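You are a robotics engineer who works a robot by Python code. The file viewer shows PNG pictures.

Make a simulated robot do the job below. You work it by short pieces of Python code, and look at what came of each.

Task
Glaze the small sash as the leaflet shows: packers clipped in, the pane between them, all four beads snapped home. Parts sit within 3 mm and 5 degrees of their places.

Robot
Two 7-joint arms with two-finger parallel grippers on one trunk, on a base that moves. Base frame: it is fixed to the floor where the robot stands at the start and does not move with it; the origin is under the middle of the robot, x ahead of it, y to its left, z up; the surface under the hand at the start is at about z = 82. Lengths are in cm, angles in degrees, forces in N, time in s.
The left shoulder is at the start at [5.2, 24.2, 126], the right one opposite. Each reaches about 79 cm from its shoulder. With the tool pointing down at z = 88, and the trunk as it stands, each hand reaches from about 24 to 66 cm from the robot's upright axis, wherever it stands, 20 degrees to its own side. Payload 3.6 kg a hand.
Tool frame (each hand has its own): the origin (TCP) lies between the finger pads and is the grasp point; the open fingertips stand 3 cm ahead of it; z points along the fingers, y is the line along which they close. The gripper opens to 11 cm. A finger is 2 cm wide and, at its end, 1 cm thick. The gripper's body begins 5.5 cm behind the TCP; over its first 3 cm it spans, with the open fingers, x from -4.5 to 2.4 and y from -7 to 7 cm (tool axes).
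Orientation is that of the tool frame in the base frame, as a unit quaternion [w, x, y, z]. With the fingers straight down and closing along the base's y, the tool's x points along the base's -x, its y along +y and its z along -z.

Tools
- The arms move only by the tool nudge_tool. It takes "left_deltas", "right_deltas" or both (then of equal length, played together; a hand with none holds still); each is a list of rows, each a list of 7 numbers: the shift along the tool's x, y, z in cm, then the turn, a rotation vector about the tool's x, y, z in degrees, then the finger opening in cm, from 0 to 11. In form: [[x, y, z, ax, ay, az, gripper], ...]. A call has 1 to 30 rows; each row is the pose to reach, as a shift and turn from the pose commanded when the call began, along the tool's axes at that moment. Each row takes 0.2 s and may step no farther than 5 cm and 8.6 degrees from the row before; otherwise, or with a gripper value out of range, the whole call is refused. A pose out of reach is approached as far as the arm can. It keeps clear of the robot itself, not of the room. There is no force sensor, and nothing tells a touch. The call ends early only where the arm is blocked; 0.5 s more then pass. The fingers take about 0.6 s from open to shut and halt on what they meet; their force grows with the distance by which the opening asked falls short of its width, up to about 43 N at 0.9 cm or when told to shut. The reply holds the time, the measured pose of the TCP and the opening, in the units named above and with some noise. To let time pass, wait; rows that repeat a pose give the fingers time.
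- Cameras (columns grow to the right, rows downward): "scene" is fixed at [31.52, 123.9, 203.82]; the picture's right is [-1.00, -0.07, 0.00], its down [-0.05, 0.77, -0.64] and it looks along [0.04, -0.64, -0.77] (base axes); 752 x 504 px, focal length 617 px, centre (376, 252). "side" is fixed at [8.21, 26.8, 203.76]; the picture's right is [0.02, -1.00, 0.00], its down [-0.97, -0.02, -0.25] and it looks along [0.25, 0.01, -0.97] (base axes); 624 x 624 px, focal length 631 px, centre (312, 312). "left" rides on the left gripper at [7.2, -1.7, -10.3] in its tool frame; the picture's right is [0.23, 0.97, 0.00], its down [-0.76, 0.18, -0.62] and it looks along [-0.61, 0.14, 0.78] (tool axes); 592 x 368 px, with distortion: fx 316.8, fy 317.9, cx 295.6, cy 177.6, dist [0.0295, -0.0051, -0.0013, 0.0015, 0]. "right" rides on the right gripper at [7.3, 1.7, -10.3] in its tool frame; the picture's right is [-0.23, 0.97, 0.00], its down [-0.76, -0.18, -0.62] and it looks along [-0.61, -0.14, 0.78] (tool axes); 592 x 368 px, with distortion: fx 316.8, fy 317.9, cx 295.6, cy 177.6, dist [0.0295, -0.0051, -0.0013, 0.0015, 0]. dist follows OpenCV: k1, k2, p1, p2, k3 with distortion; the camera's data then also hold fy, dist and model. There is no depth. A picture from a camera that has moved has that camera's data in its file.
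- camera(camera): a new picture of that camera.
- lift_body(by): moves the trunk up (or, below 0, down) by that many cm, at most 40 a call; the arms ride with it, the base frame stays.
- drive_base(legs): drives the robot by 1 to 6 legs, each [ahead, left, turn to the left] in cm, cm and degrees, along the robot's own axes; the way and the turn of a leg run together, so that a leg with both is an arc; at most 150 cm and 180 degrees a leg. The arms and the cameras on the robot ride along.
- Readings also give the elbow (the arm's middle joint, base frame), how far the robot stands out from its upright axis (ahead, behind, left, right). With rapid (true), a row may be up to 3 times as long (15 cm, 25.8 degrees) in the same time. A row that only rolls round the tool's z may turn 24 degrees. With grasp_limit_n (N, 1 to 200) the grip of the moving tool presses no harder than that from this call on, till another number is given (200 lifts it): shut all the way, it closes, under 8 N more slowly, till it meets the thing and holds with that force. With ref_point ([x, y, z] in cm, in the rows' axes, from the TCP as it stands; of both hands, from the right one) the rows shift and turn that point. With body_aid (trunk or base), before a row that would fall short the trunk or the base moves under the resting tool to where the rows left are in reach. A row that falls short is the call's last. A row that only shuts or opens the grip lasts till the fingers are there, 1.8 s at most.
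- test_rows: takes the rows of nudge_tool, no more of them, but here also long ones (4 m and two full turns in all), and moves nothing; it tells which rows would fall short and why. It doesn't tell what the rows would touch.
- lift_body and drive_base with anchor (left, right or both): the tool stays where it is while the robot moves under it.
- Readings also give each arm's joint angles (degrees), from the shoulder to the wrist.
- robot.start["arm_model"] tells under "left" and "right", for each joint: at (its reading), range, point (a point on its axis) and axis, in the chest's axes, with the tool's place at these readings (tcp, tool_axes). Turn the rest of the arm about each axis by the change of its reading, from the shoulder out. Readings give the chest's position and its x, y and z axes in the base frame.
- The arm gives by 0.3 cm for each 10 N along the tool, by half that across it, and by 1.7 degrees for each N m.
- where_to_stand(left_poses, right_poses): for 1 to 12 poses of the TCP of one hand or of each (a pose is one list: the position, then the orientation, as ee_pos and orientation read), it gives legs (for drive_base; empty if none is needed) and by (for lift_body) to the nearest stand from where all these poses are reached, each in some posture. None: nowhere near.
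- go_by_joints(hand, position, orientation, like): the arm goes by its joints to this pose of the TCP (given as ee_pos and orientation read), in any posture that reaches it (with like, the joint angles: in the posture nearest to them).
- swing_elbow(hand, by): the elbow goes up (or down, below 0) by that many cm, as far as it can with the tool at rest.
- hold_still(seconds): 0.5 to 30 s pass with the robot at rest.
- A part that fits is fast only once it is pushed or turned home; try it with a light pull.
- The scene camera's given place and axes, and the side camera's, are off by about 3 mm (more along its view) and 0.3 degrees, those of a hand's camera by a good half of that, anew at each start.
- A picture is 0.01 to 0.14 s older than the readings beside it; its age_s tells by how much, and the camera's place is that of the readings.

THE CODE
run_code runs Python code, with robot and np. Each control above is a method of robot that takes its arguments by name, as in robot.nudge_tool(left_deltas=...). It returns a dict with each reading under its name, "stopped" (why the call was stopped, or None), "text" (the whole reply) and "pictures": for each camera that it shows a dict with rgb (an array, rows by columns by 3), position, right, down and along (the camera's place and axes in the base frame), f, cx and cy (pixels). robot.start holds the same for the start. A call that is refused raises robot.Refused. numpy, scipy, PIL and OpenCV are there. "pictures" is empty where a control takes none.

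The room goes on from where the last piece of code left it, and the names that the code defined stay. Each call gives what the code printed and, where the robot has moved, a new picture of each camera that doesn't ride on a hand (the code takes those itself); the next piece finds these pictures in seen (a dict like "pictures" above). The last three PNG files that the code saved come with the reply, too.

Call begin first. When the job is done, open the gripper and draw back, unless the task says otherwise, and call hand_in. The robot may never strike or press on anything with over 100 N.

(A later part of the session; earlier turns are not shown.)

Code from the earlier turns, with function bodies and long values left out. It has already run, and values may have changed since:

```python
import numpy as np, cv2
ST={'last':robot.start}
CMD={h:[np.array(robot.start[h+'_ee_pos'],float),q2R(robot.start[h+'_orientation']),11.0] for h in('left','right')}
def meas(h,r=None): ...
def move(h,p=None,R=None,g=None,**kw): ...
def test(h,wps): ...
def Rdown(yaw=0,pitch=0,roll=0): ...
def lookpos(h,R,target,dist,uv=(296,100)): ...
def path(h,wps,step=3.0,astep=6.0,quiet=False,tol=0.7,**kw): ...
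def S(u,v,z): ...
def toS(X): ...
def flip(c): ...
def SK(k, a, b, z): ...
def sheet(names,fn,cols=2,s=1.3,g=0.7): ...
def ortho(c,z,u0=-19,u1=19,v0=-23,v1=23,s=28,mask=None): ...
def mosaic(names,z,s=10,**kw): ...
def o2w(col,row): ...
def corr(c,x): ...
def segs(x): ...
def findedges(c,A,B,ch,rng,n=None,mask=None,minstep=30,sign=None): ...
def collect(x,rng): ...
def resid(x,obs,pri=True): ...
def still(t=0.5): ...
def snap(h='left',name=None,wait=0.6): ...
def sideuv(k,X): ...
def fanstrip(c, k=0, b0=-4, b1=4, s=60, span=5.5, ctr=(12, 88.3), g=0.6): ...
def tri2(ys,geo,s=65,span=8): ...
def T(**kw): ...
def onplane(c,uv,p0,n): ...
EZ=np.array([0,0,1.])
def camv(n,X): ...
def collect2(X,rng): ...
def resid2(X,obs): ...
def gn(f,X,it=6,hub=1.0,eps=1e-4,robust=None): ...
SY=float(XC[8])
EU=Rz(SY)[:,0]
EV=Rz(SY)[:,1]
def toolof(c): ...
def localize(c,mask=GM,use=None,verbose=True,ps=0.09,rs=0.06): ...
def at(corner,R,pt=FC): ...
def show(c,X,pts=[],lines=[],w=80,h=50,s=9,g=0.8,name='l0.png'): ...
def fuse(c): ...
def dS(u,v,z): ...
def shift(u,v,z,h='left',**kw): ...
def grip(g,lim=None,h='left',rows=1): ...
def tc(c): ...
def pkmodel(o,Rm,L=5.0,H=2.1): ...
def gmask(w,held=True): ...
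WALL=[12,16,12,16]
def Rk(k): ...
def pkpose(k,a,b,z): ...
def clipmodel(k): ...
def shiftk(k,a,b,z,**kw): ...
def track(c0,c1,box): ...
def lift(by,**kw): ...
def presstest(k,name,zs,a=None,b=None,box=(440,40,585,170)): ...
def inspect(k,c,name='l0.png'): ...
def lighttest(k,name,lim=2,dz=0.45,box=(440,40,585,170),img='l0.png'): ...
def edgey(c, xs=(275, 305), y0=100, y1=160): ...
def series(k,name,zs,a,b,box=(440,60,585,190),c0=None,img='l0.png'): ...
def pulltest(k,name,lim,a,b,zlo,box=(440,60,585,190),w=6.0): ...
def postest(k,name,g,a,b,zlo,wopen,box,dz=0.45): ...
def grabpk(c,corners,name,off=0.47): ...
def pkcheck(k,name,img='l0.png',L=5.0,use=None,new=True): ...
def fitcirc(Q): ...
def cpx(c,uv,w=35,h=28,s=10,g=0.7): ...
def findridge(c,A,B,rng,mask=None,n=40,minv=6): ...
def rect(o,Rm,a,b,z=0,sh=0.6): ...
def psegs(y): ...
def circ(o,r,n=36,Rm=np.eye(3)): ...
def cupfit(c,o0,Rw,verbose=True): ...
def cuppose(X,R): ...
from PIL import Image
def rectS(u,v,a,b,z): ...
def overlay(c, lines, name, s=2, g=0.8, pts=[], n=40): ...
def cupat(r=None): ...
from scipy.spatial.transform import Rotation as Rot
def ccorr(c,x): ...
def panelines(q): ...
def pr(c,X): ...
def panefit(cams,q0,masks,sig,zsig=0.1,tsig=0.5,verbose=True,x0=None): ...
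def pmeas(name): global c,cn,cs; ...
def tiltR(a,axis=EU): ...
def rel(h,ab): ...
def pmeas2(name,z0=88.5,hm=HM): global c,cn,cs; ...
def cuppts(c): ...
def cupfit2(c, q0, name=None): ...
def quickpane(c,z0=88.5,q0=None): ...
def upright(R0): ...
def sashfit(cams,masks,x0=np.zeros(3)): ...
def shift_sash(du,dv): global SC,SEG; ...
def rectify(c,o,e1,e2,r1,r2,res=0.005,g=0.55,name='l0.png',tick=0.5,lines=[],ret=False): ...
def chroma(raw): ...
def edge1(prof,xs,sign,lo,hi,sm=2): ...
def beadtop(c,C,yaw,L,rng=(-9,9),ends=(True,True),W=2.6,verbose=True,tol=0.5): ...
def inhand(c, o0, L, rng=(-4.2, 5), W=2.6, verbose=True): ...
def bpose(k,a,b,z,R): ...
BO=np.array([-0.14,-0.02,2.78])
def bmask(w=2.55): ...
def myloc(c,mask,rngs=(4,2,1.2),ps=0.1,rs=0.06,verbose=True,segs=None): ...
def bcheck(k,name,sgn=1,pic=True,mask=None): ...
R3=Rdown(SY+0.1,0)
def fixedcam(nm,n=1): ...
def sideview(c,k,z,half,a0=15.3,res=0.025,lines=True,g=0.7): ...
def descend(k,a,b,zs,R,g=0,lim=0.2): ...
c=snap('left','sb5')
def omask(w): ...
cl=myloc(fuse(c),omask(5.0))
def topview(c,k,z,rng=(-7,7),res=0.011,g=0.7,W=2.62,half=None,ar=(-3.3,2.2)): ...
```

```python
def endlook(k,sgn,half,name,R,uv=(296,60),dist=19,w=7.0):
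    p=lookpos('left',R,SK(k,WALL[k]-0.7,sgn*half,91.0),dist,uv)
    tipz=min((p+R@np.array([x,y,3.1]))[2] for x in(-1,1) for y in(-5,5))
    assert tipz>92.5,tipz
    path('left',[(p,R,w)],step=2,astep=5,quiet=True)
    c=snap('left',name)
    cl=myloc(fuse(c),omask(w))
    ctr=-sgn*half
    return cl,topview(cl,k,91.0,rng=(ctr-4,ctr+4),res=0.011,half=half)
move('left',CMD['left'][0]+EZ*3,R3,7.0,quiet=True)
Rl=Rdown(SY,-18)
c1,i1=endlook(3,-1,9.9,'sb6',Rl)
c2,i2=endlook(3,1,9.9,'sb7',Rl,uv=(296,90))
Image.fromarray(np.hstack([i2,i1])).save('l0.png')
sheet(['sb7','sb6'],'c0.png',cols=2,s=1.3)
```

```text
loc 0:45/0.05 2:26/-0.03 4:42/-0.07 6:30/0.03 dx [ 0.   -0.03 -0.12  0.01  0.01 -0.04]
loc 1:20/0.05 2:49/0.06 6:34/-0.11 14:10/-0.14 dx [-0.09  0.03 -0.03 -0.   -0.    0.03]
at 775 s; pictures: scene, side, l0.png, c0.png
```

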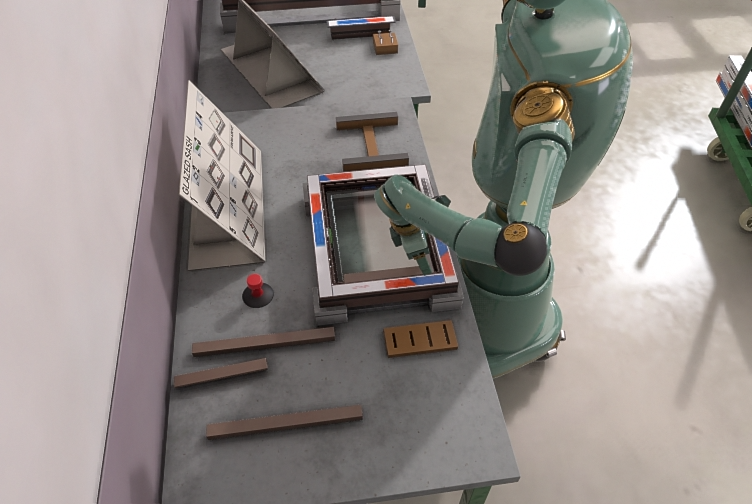

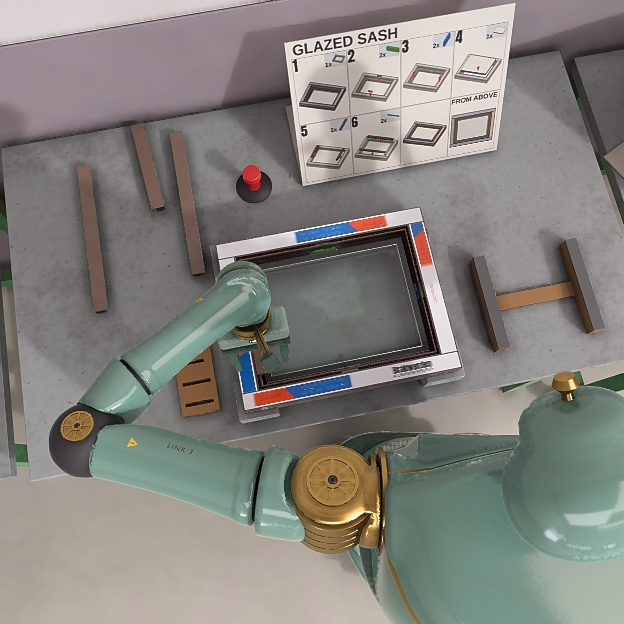

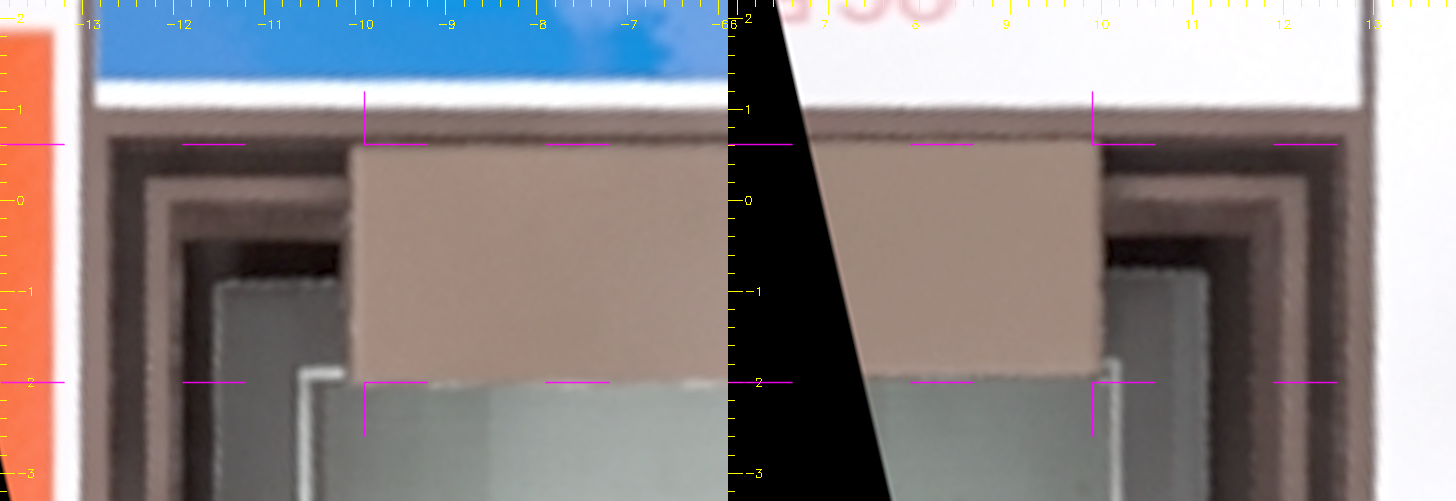

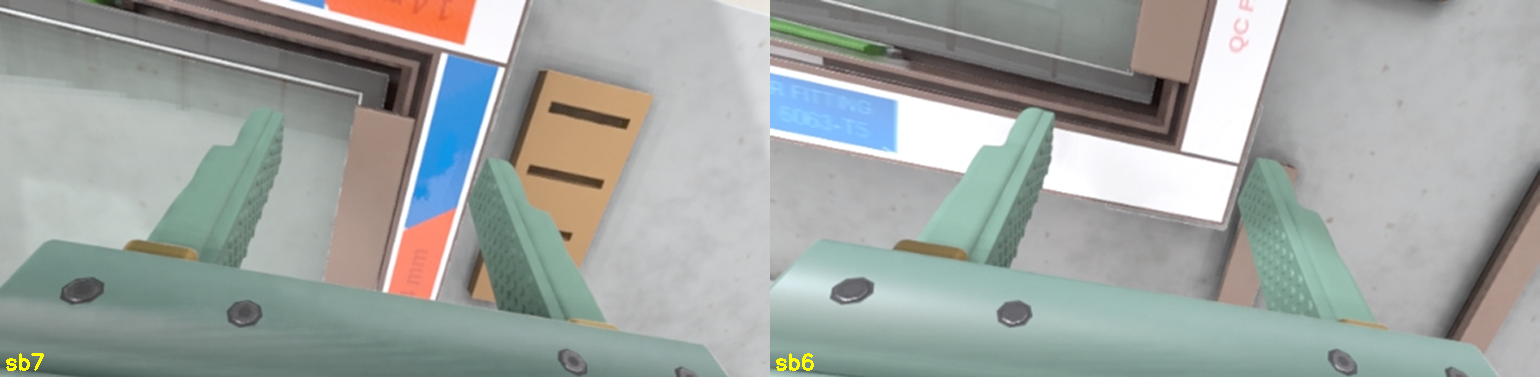

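```python
def press(k,a,b,zs,R,log=True):
    out=[]
    for z in zs:
        move('left',SK(k,a,b,z+3.06),R,0,quiet=True,tol=3.0,step=0.5)
        pm,Rm=meas('left'); X=sideuv(k,pm+Rm@np.array([0,0,3.06]))
        out.append(X[2])
        if log: print('cmd %.2f'%z,np.round(X,2),'~%.0f N'%max(0,(X[2]-z)/0.03),ST['last']['stopped'])
    return out
R3=Rdown(SY,0)
path('left',[(SK(3,15.35,0,98),R3,7.0)],step=2,astep=5,quiet=True)
grip(0,200)
path('left',[(SK(3,15.4,-0.1,95.2),R3,0)],step=1,quiet=True)
zz=press(3,15.42,-0.1,[91.5,91.3,91.15,91.0,90.85,90.7,90.55,90.4,90.25,90.1],R3)
c=snap('left','sb8')
Image.fromarray(c['rgb']).save('c0.png')
```

```text
width 0.0 None
cmd 91.50 [15.22 -0.11 91.57] ~2 N None
cmd 91.30 [15.33 -0.08 91.27] ~0 N None
cmd 91.15 [15.26 -0.2  91.2 ] ~2 N None
cmd 91.00 [15.23 -0.24 91.09] ~3 N None
cmd 90.85 [15.28 -0.08 90.88] ~1 N None
cmd 90.70 [15.27 -0.08 90.87] ~6 N None
cmd 90.55 [15.28 -0.11 90.91] ~12 N None
cmd 90.40 [15.29 -0.1  90.91] ~17 N None
cmd 90.25 [15.28 -0.1  90.91] ~22 N None
cmd 90.10 [15.29 -0.1  90.91] ~27 N None
at 784 s; pictures: scene, side, c0.png
```

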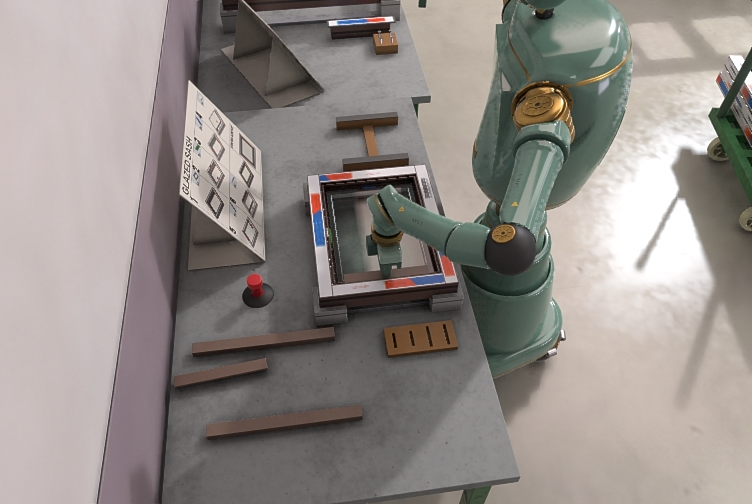

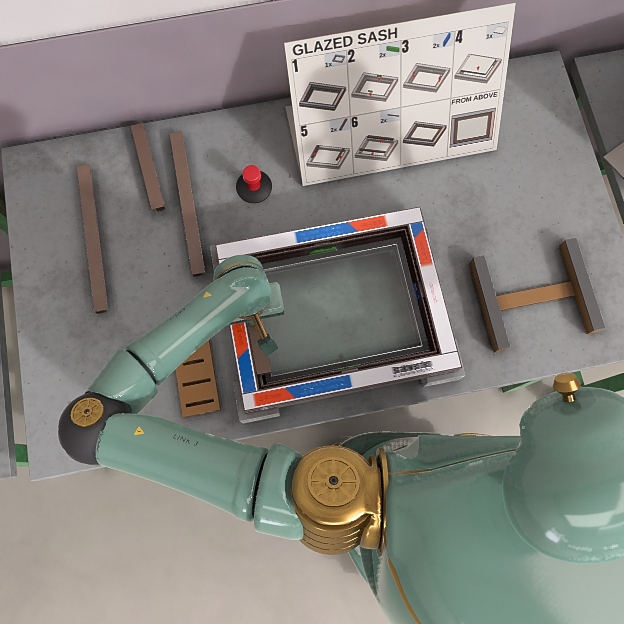

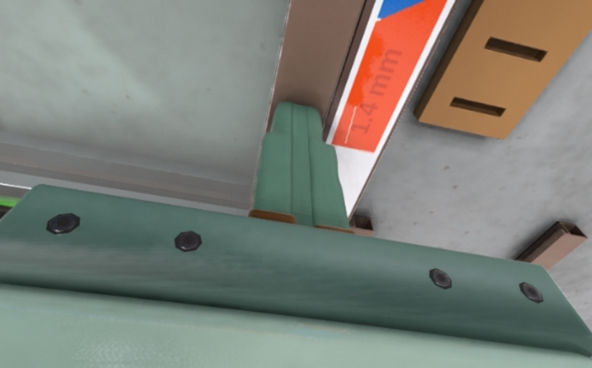

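```python
press(3,15.42,-0.1,[90.8,91.6,92.5],R3,log=False)
def tipto(k,a,b,z,R,**kw): return move('left',SK(k,a,b,z+3.06),R,0,quiet=True,**kw)
def tipcheck(k,name,half=None,rng=(5,14),pic=True):
    c=snap('left',name,wait=0.5)
    cl=myloc(fuse(c),omask(0.0),verbose=False)
    pt,Rt=toolof(cl)[:2]; pm,Rm=meas('left')
    tip=np.array([0,0,3.06])
    print(name,'tip',np.round(sideuv(k,pt+Rt@tip),2),'read',np.round(sideuv(k,pm+Rm@tip),2),'cmd',np.round(sideuv(k,CMD['left'][0]+CMD['left'][1]@tip),2))
    return cl
tipto(3,14.75,-11.3,92.5,R3,step=2)
tipto(3,14.75,-11.3,91.3,R3,step=0.5)
cl=tipcheck(3,'sc0')
Image.fromarray(topview(cl,3,90.95,rng=(5,14),half=9.95,ar=(-4,2.2))).save('l0.png')
Image.fromarray(cl['rgb']).save('c0.png')
```

```text
sc0 tip [ 14.7  -11.26  91.24] read [ 14.7  -11.27  91.23] cmd [ 14.75 -11.3   91.3 ]
at 790 s; pictures: scene, side, l0.png, c0.png
```

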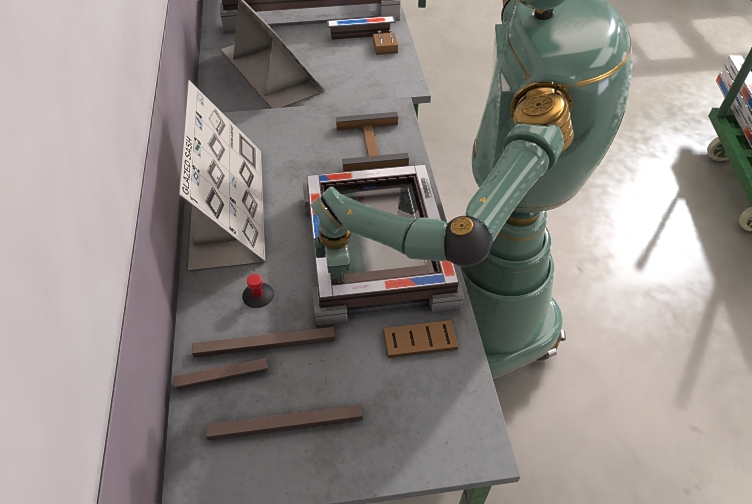

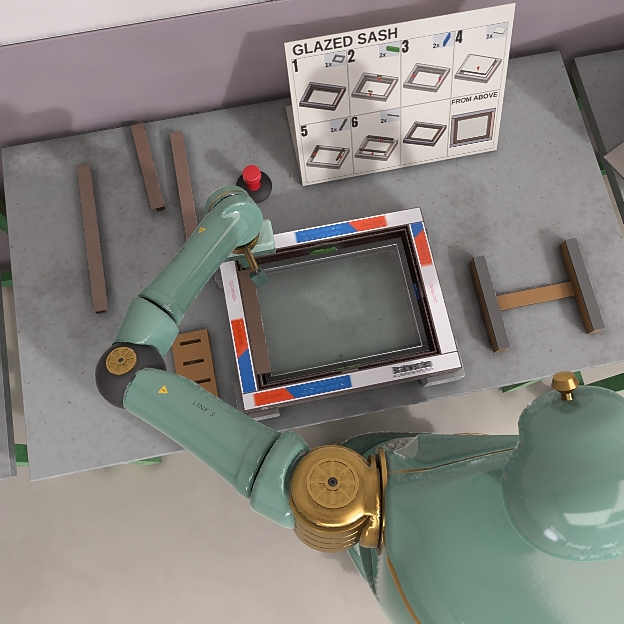

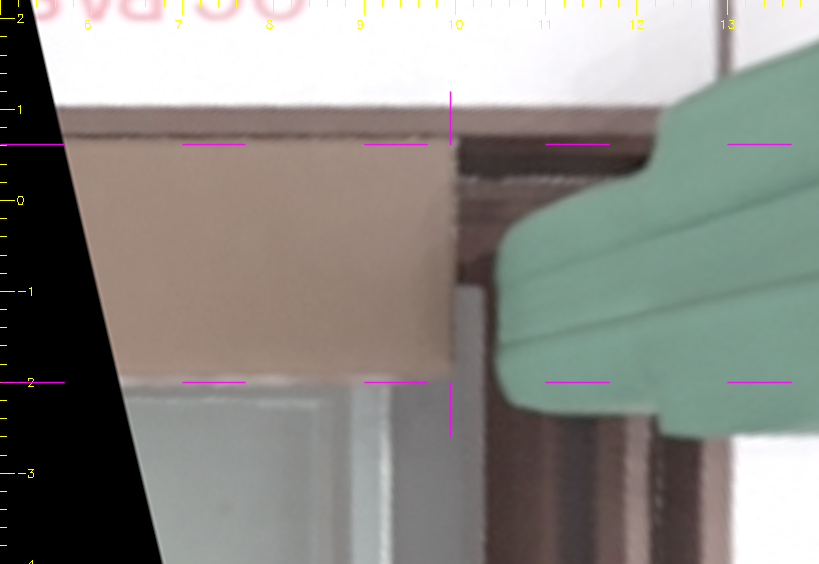

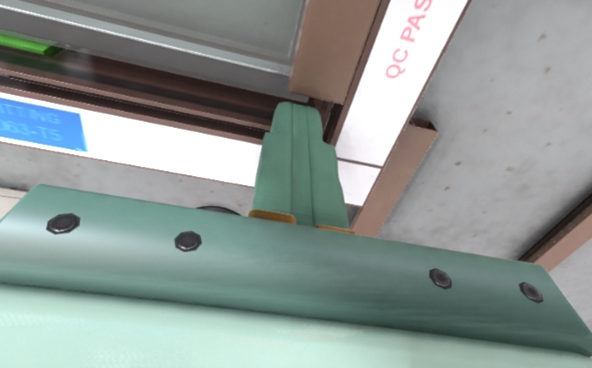

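```python
def endpos(cl,k,sgn,half=9.95,z=90.95,ar=(-0.1,0.45)):
    e1=SK(k,0,1,0)-SK(k,0,0,0); e2=SK(k,1,0,0)-SK(k,0,0,0)
    im,raw,a,b=rectify(cl,SK(k,WALL[k],0,z),sgn*e1,e2,(half-1.5,half+1.5),ar,res=0.01,ret=True)
    return edge1(raw.astype(float).mean((0,2)),a,-1,half-0.7,half+0.7,sm=4)[0]
print('end',endpos(cl,3,-1))
tipto(3,14.75,-11.3,90.9,R3,step=0.3); tipto(3,14.75,-11.25,90.68,R3,step=0.3)
ims=[]
for i,b in enumerate([-11.15,-11.0,-10.9,-10.8]):
    tipto(3,14.75,b,90.66,R3,step=0.1)
    cl=tipcheck(3,'sc%d'%(i+1)); e=endpos(cl,3,-1); print('   end %.3f'%e)
    ims.append(topview(cl,3,90.95,rng=(8.5,12.3),half=9.95,ar=(-3,1.6)))
    if e<9.9: break
Image.fromarray(np.hstack(ims)).save('l0.png')
```

```text
end 10.004689369189204
sc1 tip [ 14.65 -11.14  90.69] read [ 14.69 -11.06  90.66] cmd [ 14.75 -11.15  90.66]
   end 9.998
sc2 tip [ 14.67 -10.96  90.69] read [ 14.64 -10.97  90.74] cmd [ 14.75 -11.    90.66]
   end 9.990
sc3 tip [ 14.67 -10.95  90.69] read [ 14.65 -10.98  90.73] cmd [ 14.75 -10.9   90.66]
   end 9.995
sc4 tip [ 14.67 -10.94  90.69] read [ 14.63 -10.98  90.74] cmd [ 14.75 -10.8   90.66]
   end 9.981
at 795 s; pictures: scene, side, l0.png
```

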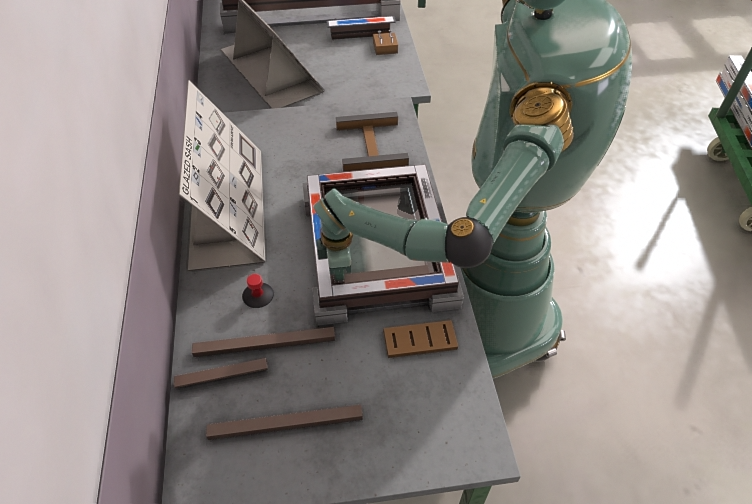

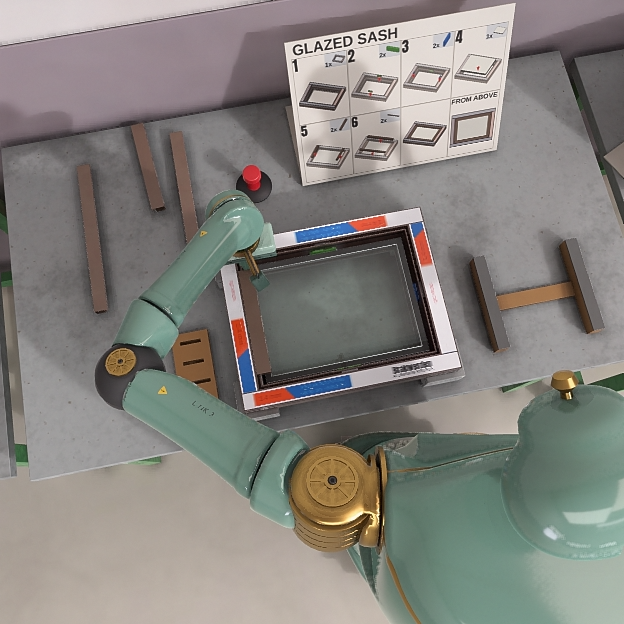

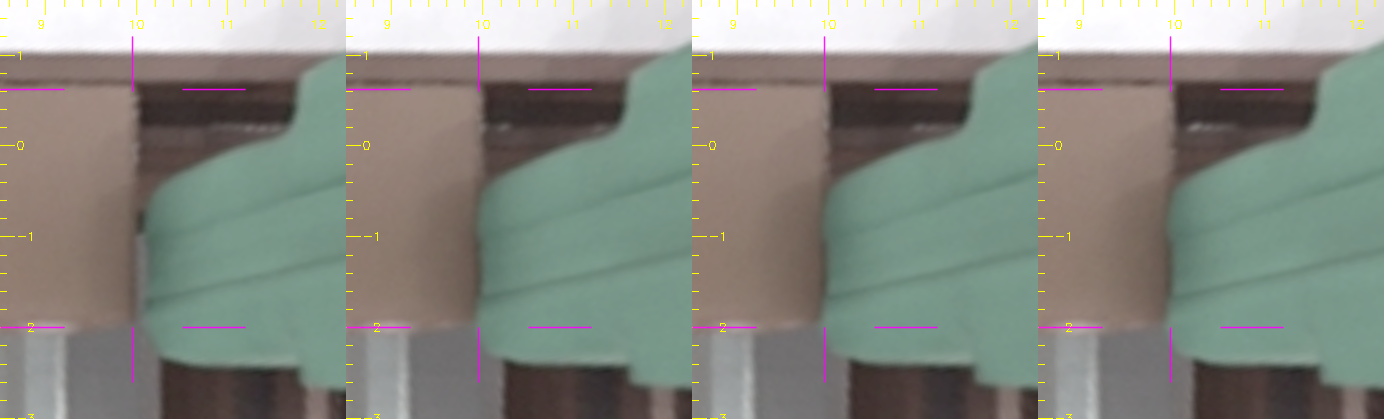

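```python
tipto(3,14.75,-10.7,90.66,R3,step=0.1)
cl=tipcheck(3,'sc5'); print('   end %.3f'%endpos(cl,3,-1))
tipto(3,14.75,-11.2,90.75,R3,step=0.2); tipto(3,14.75,-11.25,92.3,R3,step=0.5)
cl=tipcheck(3,'sc6'); print('   end %.3f'%endpos(cl,3,-1,ar=(-1.6,0.3)))
tipto(3,15.42,-0.1,92.3,R3,step=2)
zz=press(3,15.42,-0.1,[91.3,90.8,90.3,89.9,89.6],R3)
press(3,15.42,-0.1,[90.8,91.6,93.5],R3,log=False)
```

```text
sc5 tip [ 14.66 -10.94  90.71] read [ 14.64 -10.96  90.75] cmd [ 14.75 -10.7   90.66]
   end 9.993
sc6 tip [ 14.71 -11.33  92.14] read [ 14.56 -11.3   92.22] cmd [ 14.75 -11.25  92.3 ]
   end 10.002
cmd 91.30 [15.39 -0.02 91.2 ] ~0 N None
cmd 90.80 [15.32  0.01 90.93] ~4 N None
cmd 90.30 [15.32  0.   90.93] ~21 N None
cmd 89.90 [15.32  0.   90.93] ~34 N None
cmd 89.60 [15.32  0.   90.93] ~44 N None
at 806 s; pictures: scene, side
```

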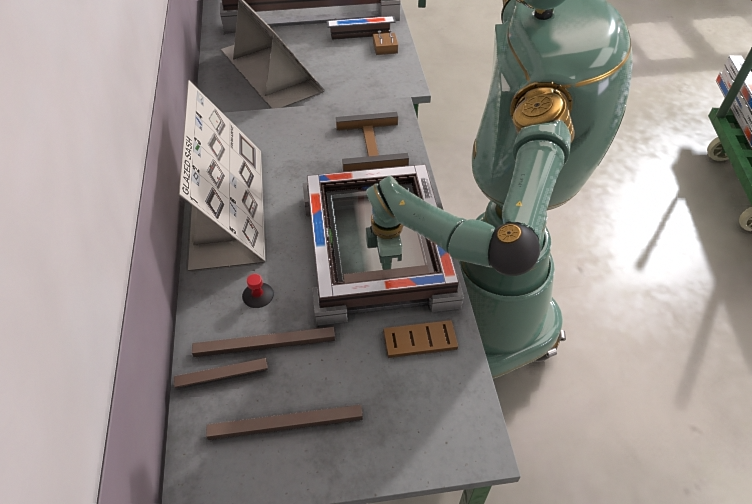

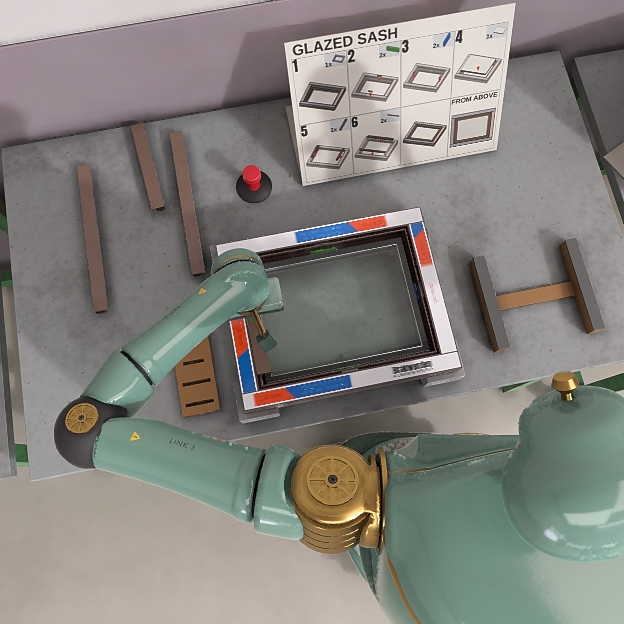

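```python
cs=fixedcam('side',3)
im=rectify(cs,S(0,0,84.0),EU,EV,(-20,52),(12,62),res=0.055,tick=5,g=0.8,ret=True)[0]
Image.fromarray(im).save('l0.png')
for pit in [15,25,35]:
    R=Rdown(SY+3,pit)
    p=S(31.5,31.5,82.9)-R@np.array([0,0,2.0])
    print(pit); test('left',[(S(15,28,100),R,5.0),(p+EZ*6,R,5.0),(p,R,5.0)])
```

```text
15
left hand would fall short: row 2, 3 (row 2: the arm is stretched; short by 4.3 cm and 0.0 degrees; the last pose is in reach with the trunk moved by -25.0 cm; with body_aid the robot looks for a place from which the rows are in reach)
25
left hand would fall short: row 2, 3 (row 2: the arm is stretched; short by 1.5 cm and 0.0 degrees; the last pose is in reach with the trunk moved by -15.0 cm; with body_aid the robot looks for a place from which the rows are in reach)
35
left hand would fall short: row 3 (row 3: the arm is stretched; short by 3.1 cm and 0.0 degrees; the last pose is in reach with the trunk moved by -10.0 cm; with body_aid the robot looks for a place from which the rows are in reach)
at 806 s; pictures: scene, side, l0.png
```

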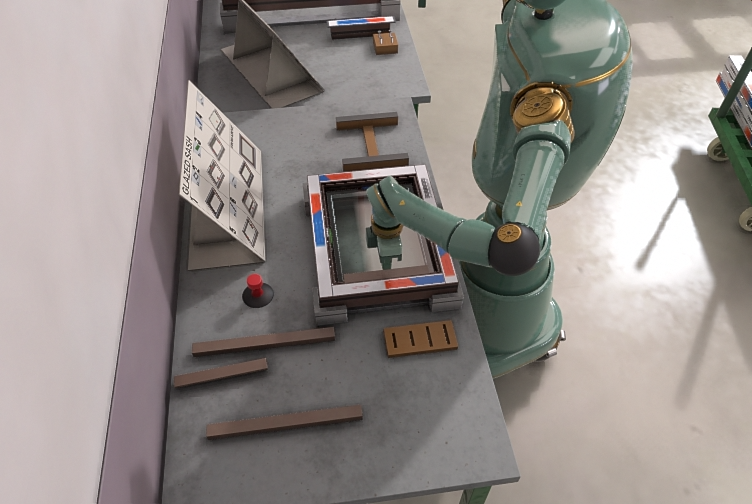

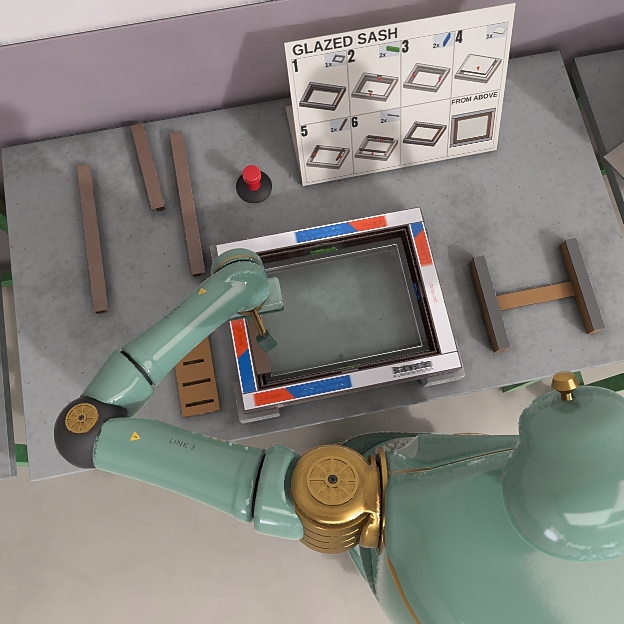

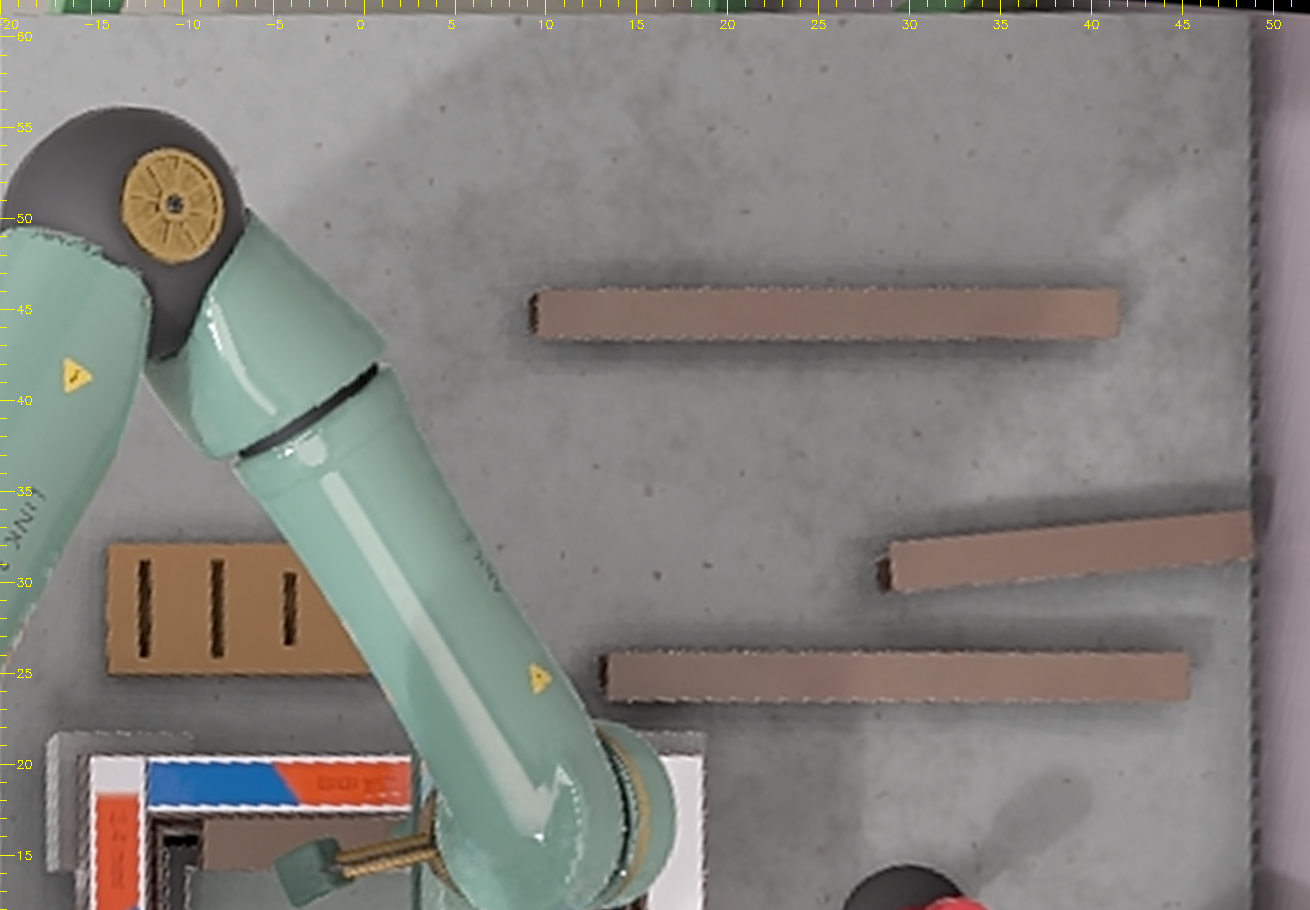

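```python
path('left',[(S(8,20,114),Rdown(SY+3,10),5.0)],step=2.5)
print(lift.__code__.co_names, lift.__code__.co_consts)
r=lift(-8)
print(ST['last']['text']); print(CMD)
```

```text
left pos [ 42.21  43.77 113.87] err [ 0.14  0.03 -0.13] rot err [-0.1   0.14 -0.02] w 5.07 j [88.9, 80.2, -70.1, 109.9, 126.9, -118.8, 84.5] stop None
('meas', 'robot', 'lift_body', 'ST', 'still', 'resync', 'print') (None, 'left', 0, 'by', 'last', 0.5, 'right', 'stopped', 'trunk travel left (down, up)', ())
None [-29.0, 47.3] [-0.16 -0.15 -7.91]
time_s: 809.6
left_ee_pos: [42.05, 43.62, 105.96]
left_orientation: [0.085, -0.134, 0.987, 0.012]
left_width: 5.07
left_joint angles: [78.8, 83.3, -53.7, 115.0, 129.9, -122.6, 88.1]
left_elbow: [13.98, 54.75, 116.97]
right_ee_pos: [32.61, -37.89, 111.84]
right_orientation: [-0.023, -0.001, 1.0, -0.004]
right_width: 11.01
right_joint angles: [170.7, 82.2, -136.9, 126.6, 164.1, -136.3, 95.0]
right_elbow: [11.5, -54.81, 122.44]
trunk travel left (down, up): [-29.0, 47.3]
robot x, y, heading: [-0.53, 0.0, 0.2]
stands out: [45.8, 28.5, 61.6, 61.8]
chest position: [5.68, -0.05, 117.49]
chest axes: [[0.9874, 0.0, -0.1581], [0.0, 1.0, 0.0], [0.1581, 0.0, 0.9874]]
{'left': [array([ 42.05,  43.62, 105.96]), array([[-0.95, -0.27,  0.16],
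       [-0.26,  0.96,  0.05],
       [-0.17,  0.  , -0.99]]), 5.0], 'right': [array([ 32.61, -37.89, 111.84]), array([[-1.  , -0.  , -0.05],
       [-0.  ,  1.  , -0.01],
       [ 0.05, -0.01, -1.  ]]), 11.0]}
at 810 s; pictures: scene, side
```

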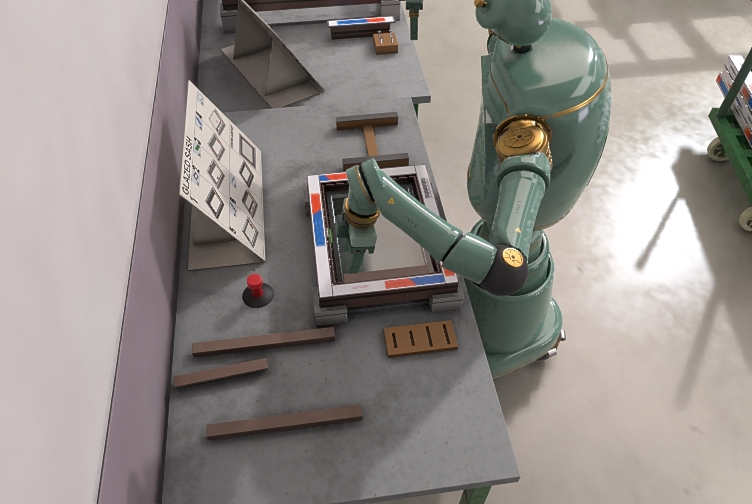

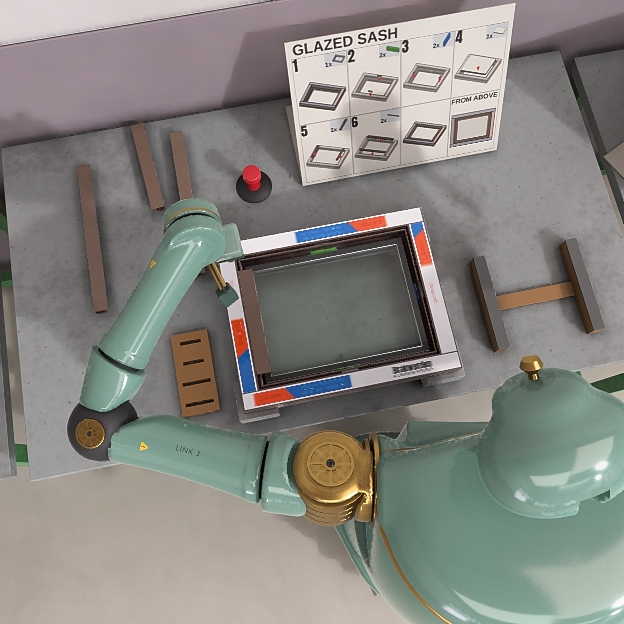

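```python
Y1=SY+5.2; d1=np.array([np.cos(np.radians(Y1)),np.sin(np.radians(Y1)),0]); n1=np.cross(EZ,d1)
E1=S(29.0,30.8,84.0)
for pit,s in [(25,2.5),(32,2.5),(38,2.5),(38,5)]:
    R=Rdown(Y1,pit)
    p=E1+d1*s+EZ*(-0.8)-R@np.array([0,0,2.2])
    print(pit,s,p,'low tip',(p+R@np.array([1,0,3.06]))[2],'cam',toS(p+R@np.array([7.2,-1.7,-10.3]))); test('left',[(p+EZ*10-d1*6,R,5.0),(p+EZ*4,R,5.0),(p,R,5.0)])
```

```text
25 2.5 [61.74 59.3  85.19] low tip 81.99795704140779 cam [19.88 28.26 91.49]
every row is in reach
32 2.5 [61.51 59.23 85.07] low tip 81.94075937307227 cam [18.97 28.18 89.99]
every row is in reach
38 2.5 [61.33 59.17 84.93] low tip 81.90664927657257 cam [18.33 28.12 88.62]
every row is in reach
38 5 [63.72 59.93 84.93] low tip 81.90664927657257 cam [20.82 28.35 88.62]
every row is in reach
at 810 s; pictures: scene, side
```

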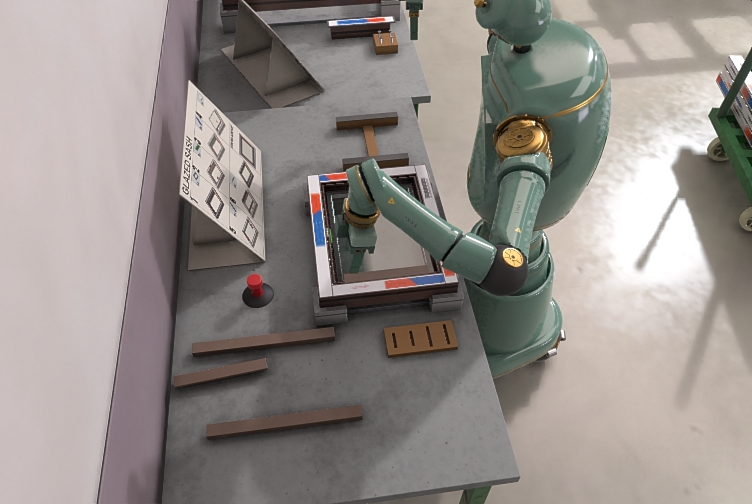

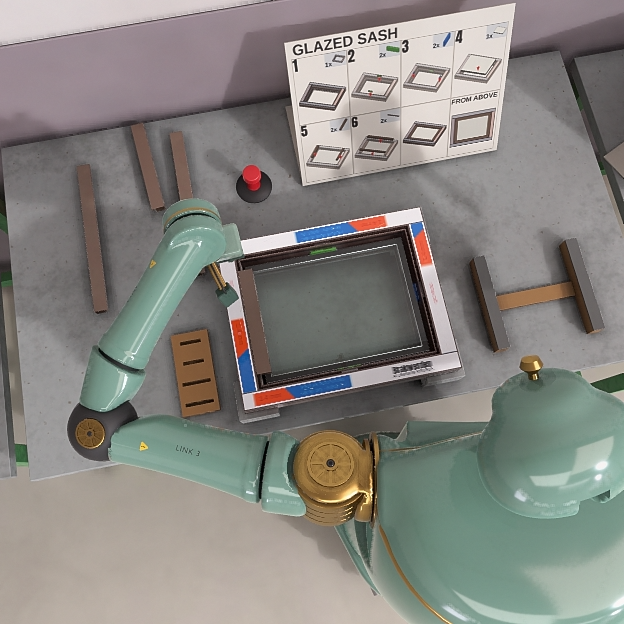

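```python
R=Rdown(Y1,25)
pg=E1+d1*3.0+EZ*(-0.3)-R@np.array([0,0,2.2])
path('left',[(pg+EZ*10-d1*6,R,4.6)],step=2,astep=4)
path('left',[(pg+EZ*4,R,4.6)],step=1.5)
c=fuse(snap('left','sd0'))
Image.fromarray(c['rgb']).save('c0.png')
rectify(c,E1+d1*9.9,d1,n1,(-12,12),(-4,4),res=0.02,tick=1,name='l0.png',g=0.7,lines=[((-12,s*1.3),(-10.5,s*1.3)) for s in(-1,1)]+[((-9.9,-3),(-9.9,-1.6))])
```

```text
left pos [56.7  57.7  95.71] err [0.2  0.07 0.02] rot err [-0.16  0.31 -0.13] w 4.53 j [66.9, 68.1, -51.4, 72.3, 93.2, -83.8, 42.6] stop None
left pos [62.2  59.53 89.63] err [-0.01  0.08 -0.06] rot err [-0.16  0.31 -0.13] w 4.53 j [71.9, 50.7, -50.8, 40.7, 85.9, -74.7, 23.3] stop None
at 815 s; pictures: scene, side, c0.png, l0.png
```

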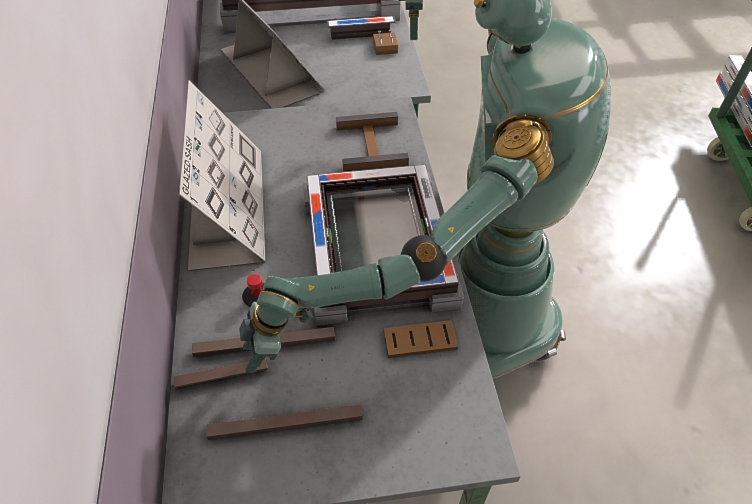

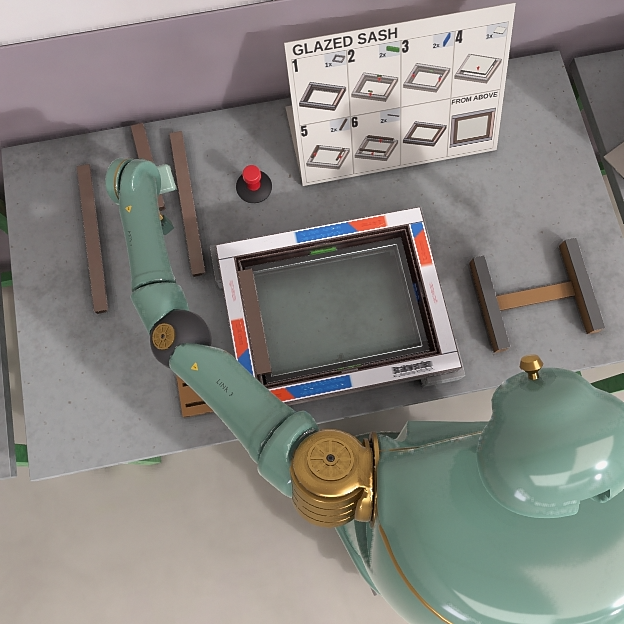

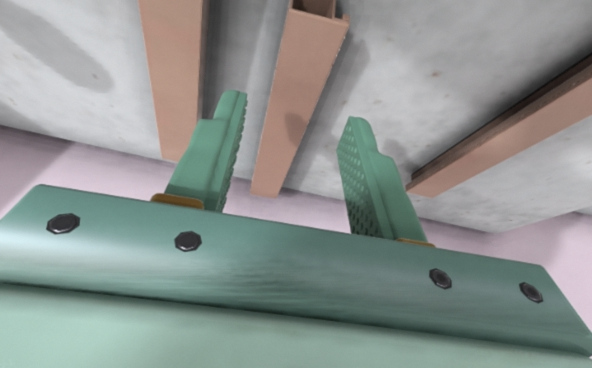

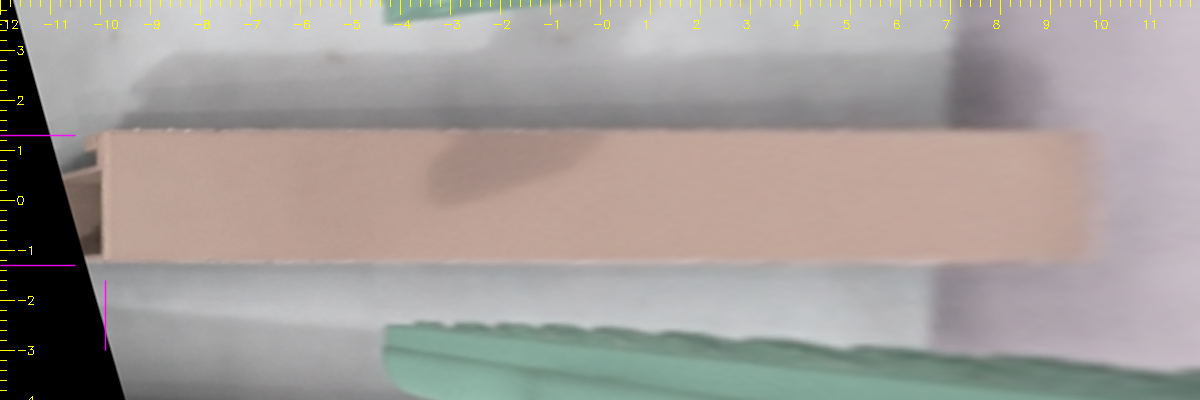

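```python
pg=pg+n1*0.05
path('left',[(pg,R,4.6)],step=0.8)
grip(0,200)
path('left',[(pg+EZ*1.0-d1*0.5,R,0),(pg+EZ*6-d1*4,R,0)],step=0.8)
c=snap('left','sd1')
Image.fromarray(c['rgb']).save('c0.png')
HO=R.T@(E1+d1*9.9+n1*0.1-pg)   # bead top centre in the tool frame
Rs=Rdown(SY-90,25)
ps=S(2,46,84.0)-Rs@HO
print(toS(ps))
wps=[(S(14,36,96),Rdown(SY-10,25),0),(ps+EZ*9,Rs,0),(ps,Rs,0)]
test('left',wps)
```

```text
left pos [62.1  59.71 85.77] err [-0.1   0.21  0.08] rot err [-0.17  0.33 -0.15] w 4.53 j [69.7, 47.3, -50.2, 33.9, 84.4, -68.5, 17.5] stop None
width 2.54 None
left pos [58.41 58.48 91.85] err [0.02 0.2  0.16] rot err [-0.14 -0.17  0.09] w 2.54 j [64.1, 62.7, -49.4, 63.8, 88.7, -78.3, 36.5] stop None
[ 1.95 53.83 85.69]
left hand would fall short: row 2, 3 (row 2: the arm is stretched; short by 3.1 cm and 11.0 degrees; the last pose is in reach with the trunk moved by -20.0 cm; with body_aid the robot looks for a place from which the rows are in reach)
at 821 s; pictures: scene, side, c0.png
```

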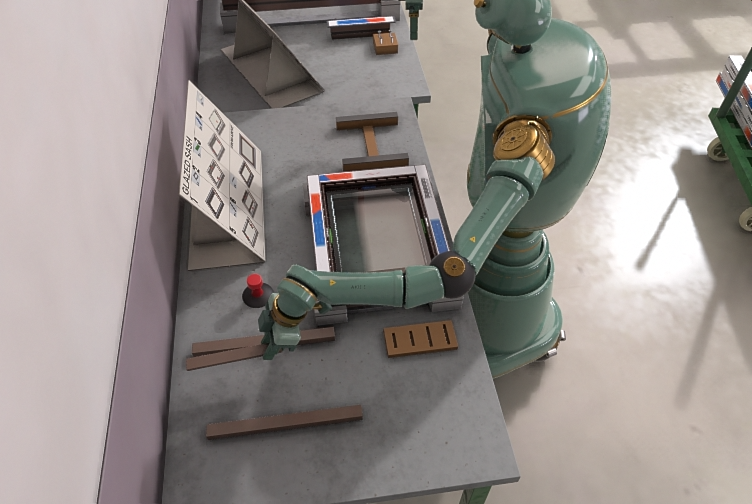

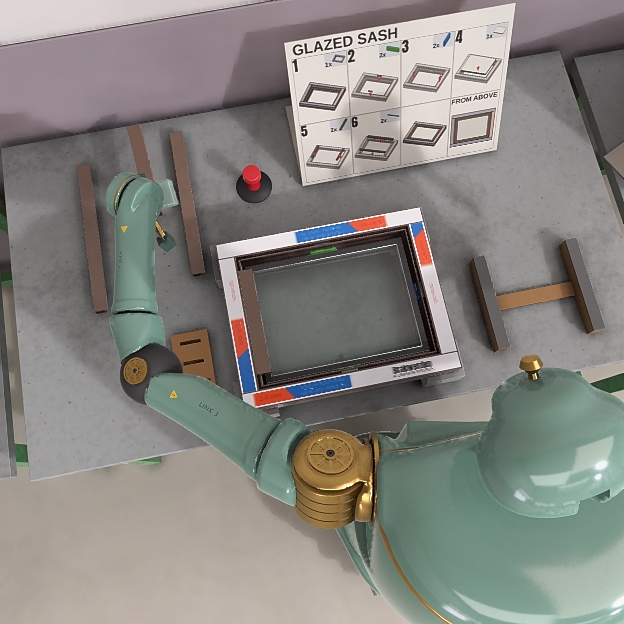

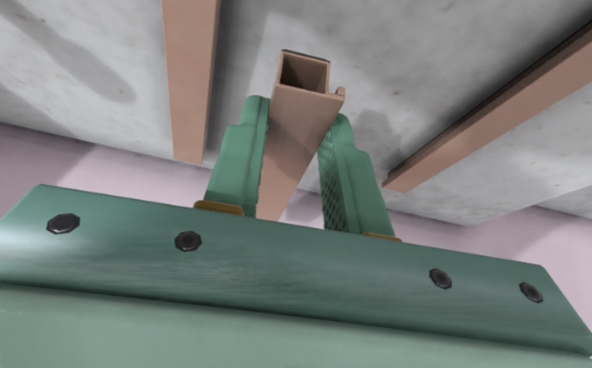

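```python
Ys=SY-50
Rs=Rdown(Ys,25)
Cs=S(-3.5,45.0,84.0)
ps=Cs-Rs@HO
print(toS(ps))
wps=[(S(12,36,96),Rdown(SY-10,25),0),(ps+EZ*9,Rs,0),(ps,Rs,0)]
test('left',wps)
```

```text
[-8.57 50.97 85.69]
every row is in reach
at 821 s; pictures: scene, side
```

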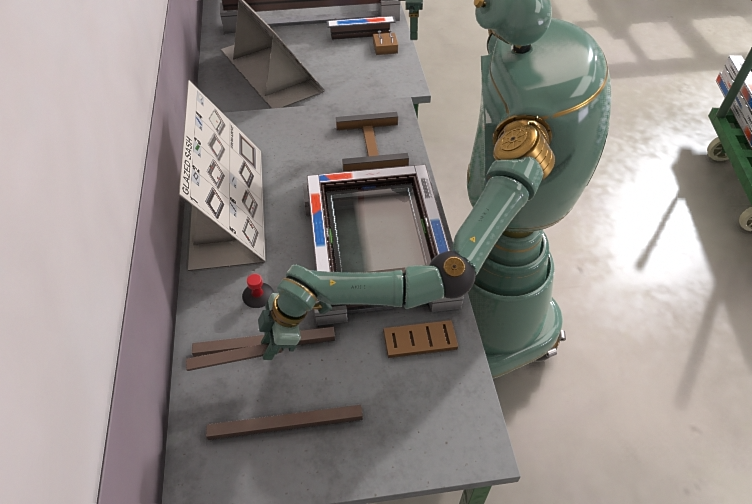

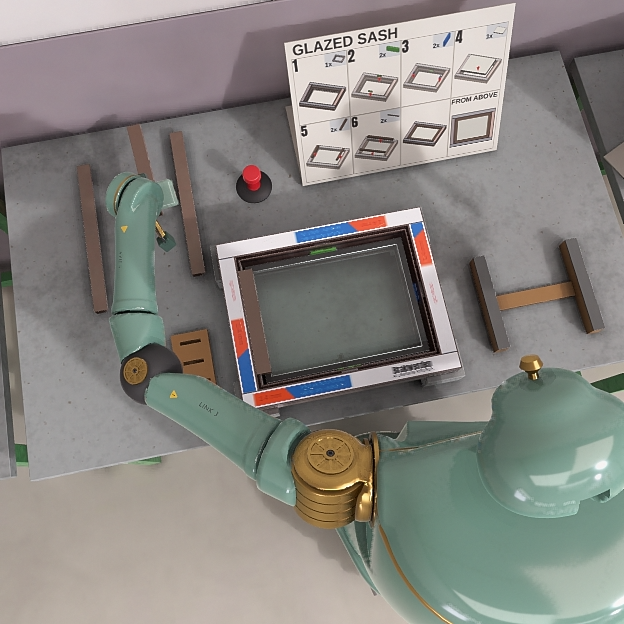

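```python
path('left',wps[:2],step=2,astep=4)
path('left',[(ps+EZ*1.0,Rs,0)],step=1.2)
c=snap('left','sd2')
for dz in [0.5,0.25,0.1,-0.05]:
    move('left',ps+EZ*dz,Rs,0,quiet=True); e=meas('left')[0]-CMD['left'][0]; print(dz,e)
    if e[2]>0.18 and dz<0.2: break
grip(3.4); grip(5.0)
path('left',[(ps+EZ*4,Rs,5.0),(ps+EZ*12,Rs,5.0)],step=1.5)
c=snap('left','sd3')
sheet(['sd2','sd3'],'c0.png',cols=2,s=1.3)
```

```text
left pos [18.92 70.6  94.56] err [-0.28  0.2  -0.13] rot err [-0.17  0.07  0.1 ] w 2.54 j [85.8, 117.5, -98.8, 72.8, 153.4, -85.2, -67.8] stop None
left pos [19.24 70.37 86.79] err [ 0.04 -0.03  0.1 ] rot err [-0.19  0.07  0.21] w 2.54 j [96.5, 113.0, -117.3, 67.9, 152.4, -75.7, -77.3] stop None
0.5 [0.18 0.   0.09]
0.25 [0.1  0.07 0.11]
0.1 [-0.11  0.15 -0.08]
-0.05 [-0.09  0.02  0.01]
width 3.44 None
width 5.02 None
left pos [18.95 70.3  97.45] err [-0.25 -0.1  -0.24] rot err [-0.14 -0.21  0.1 ] w 5.02 j [85.9, 119.8, -92.1, 74.6, 153.2, -92.0, -61.8] stop None
at 834 s; pictures: scene, side, c0.png
```

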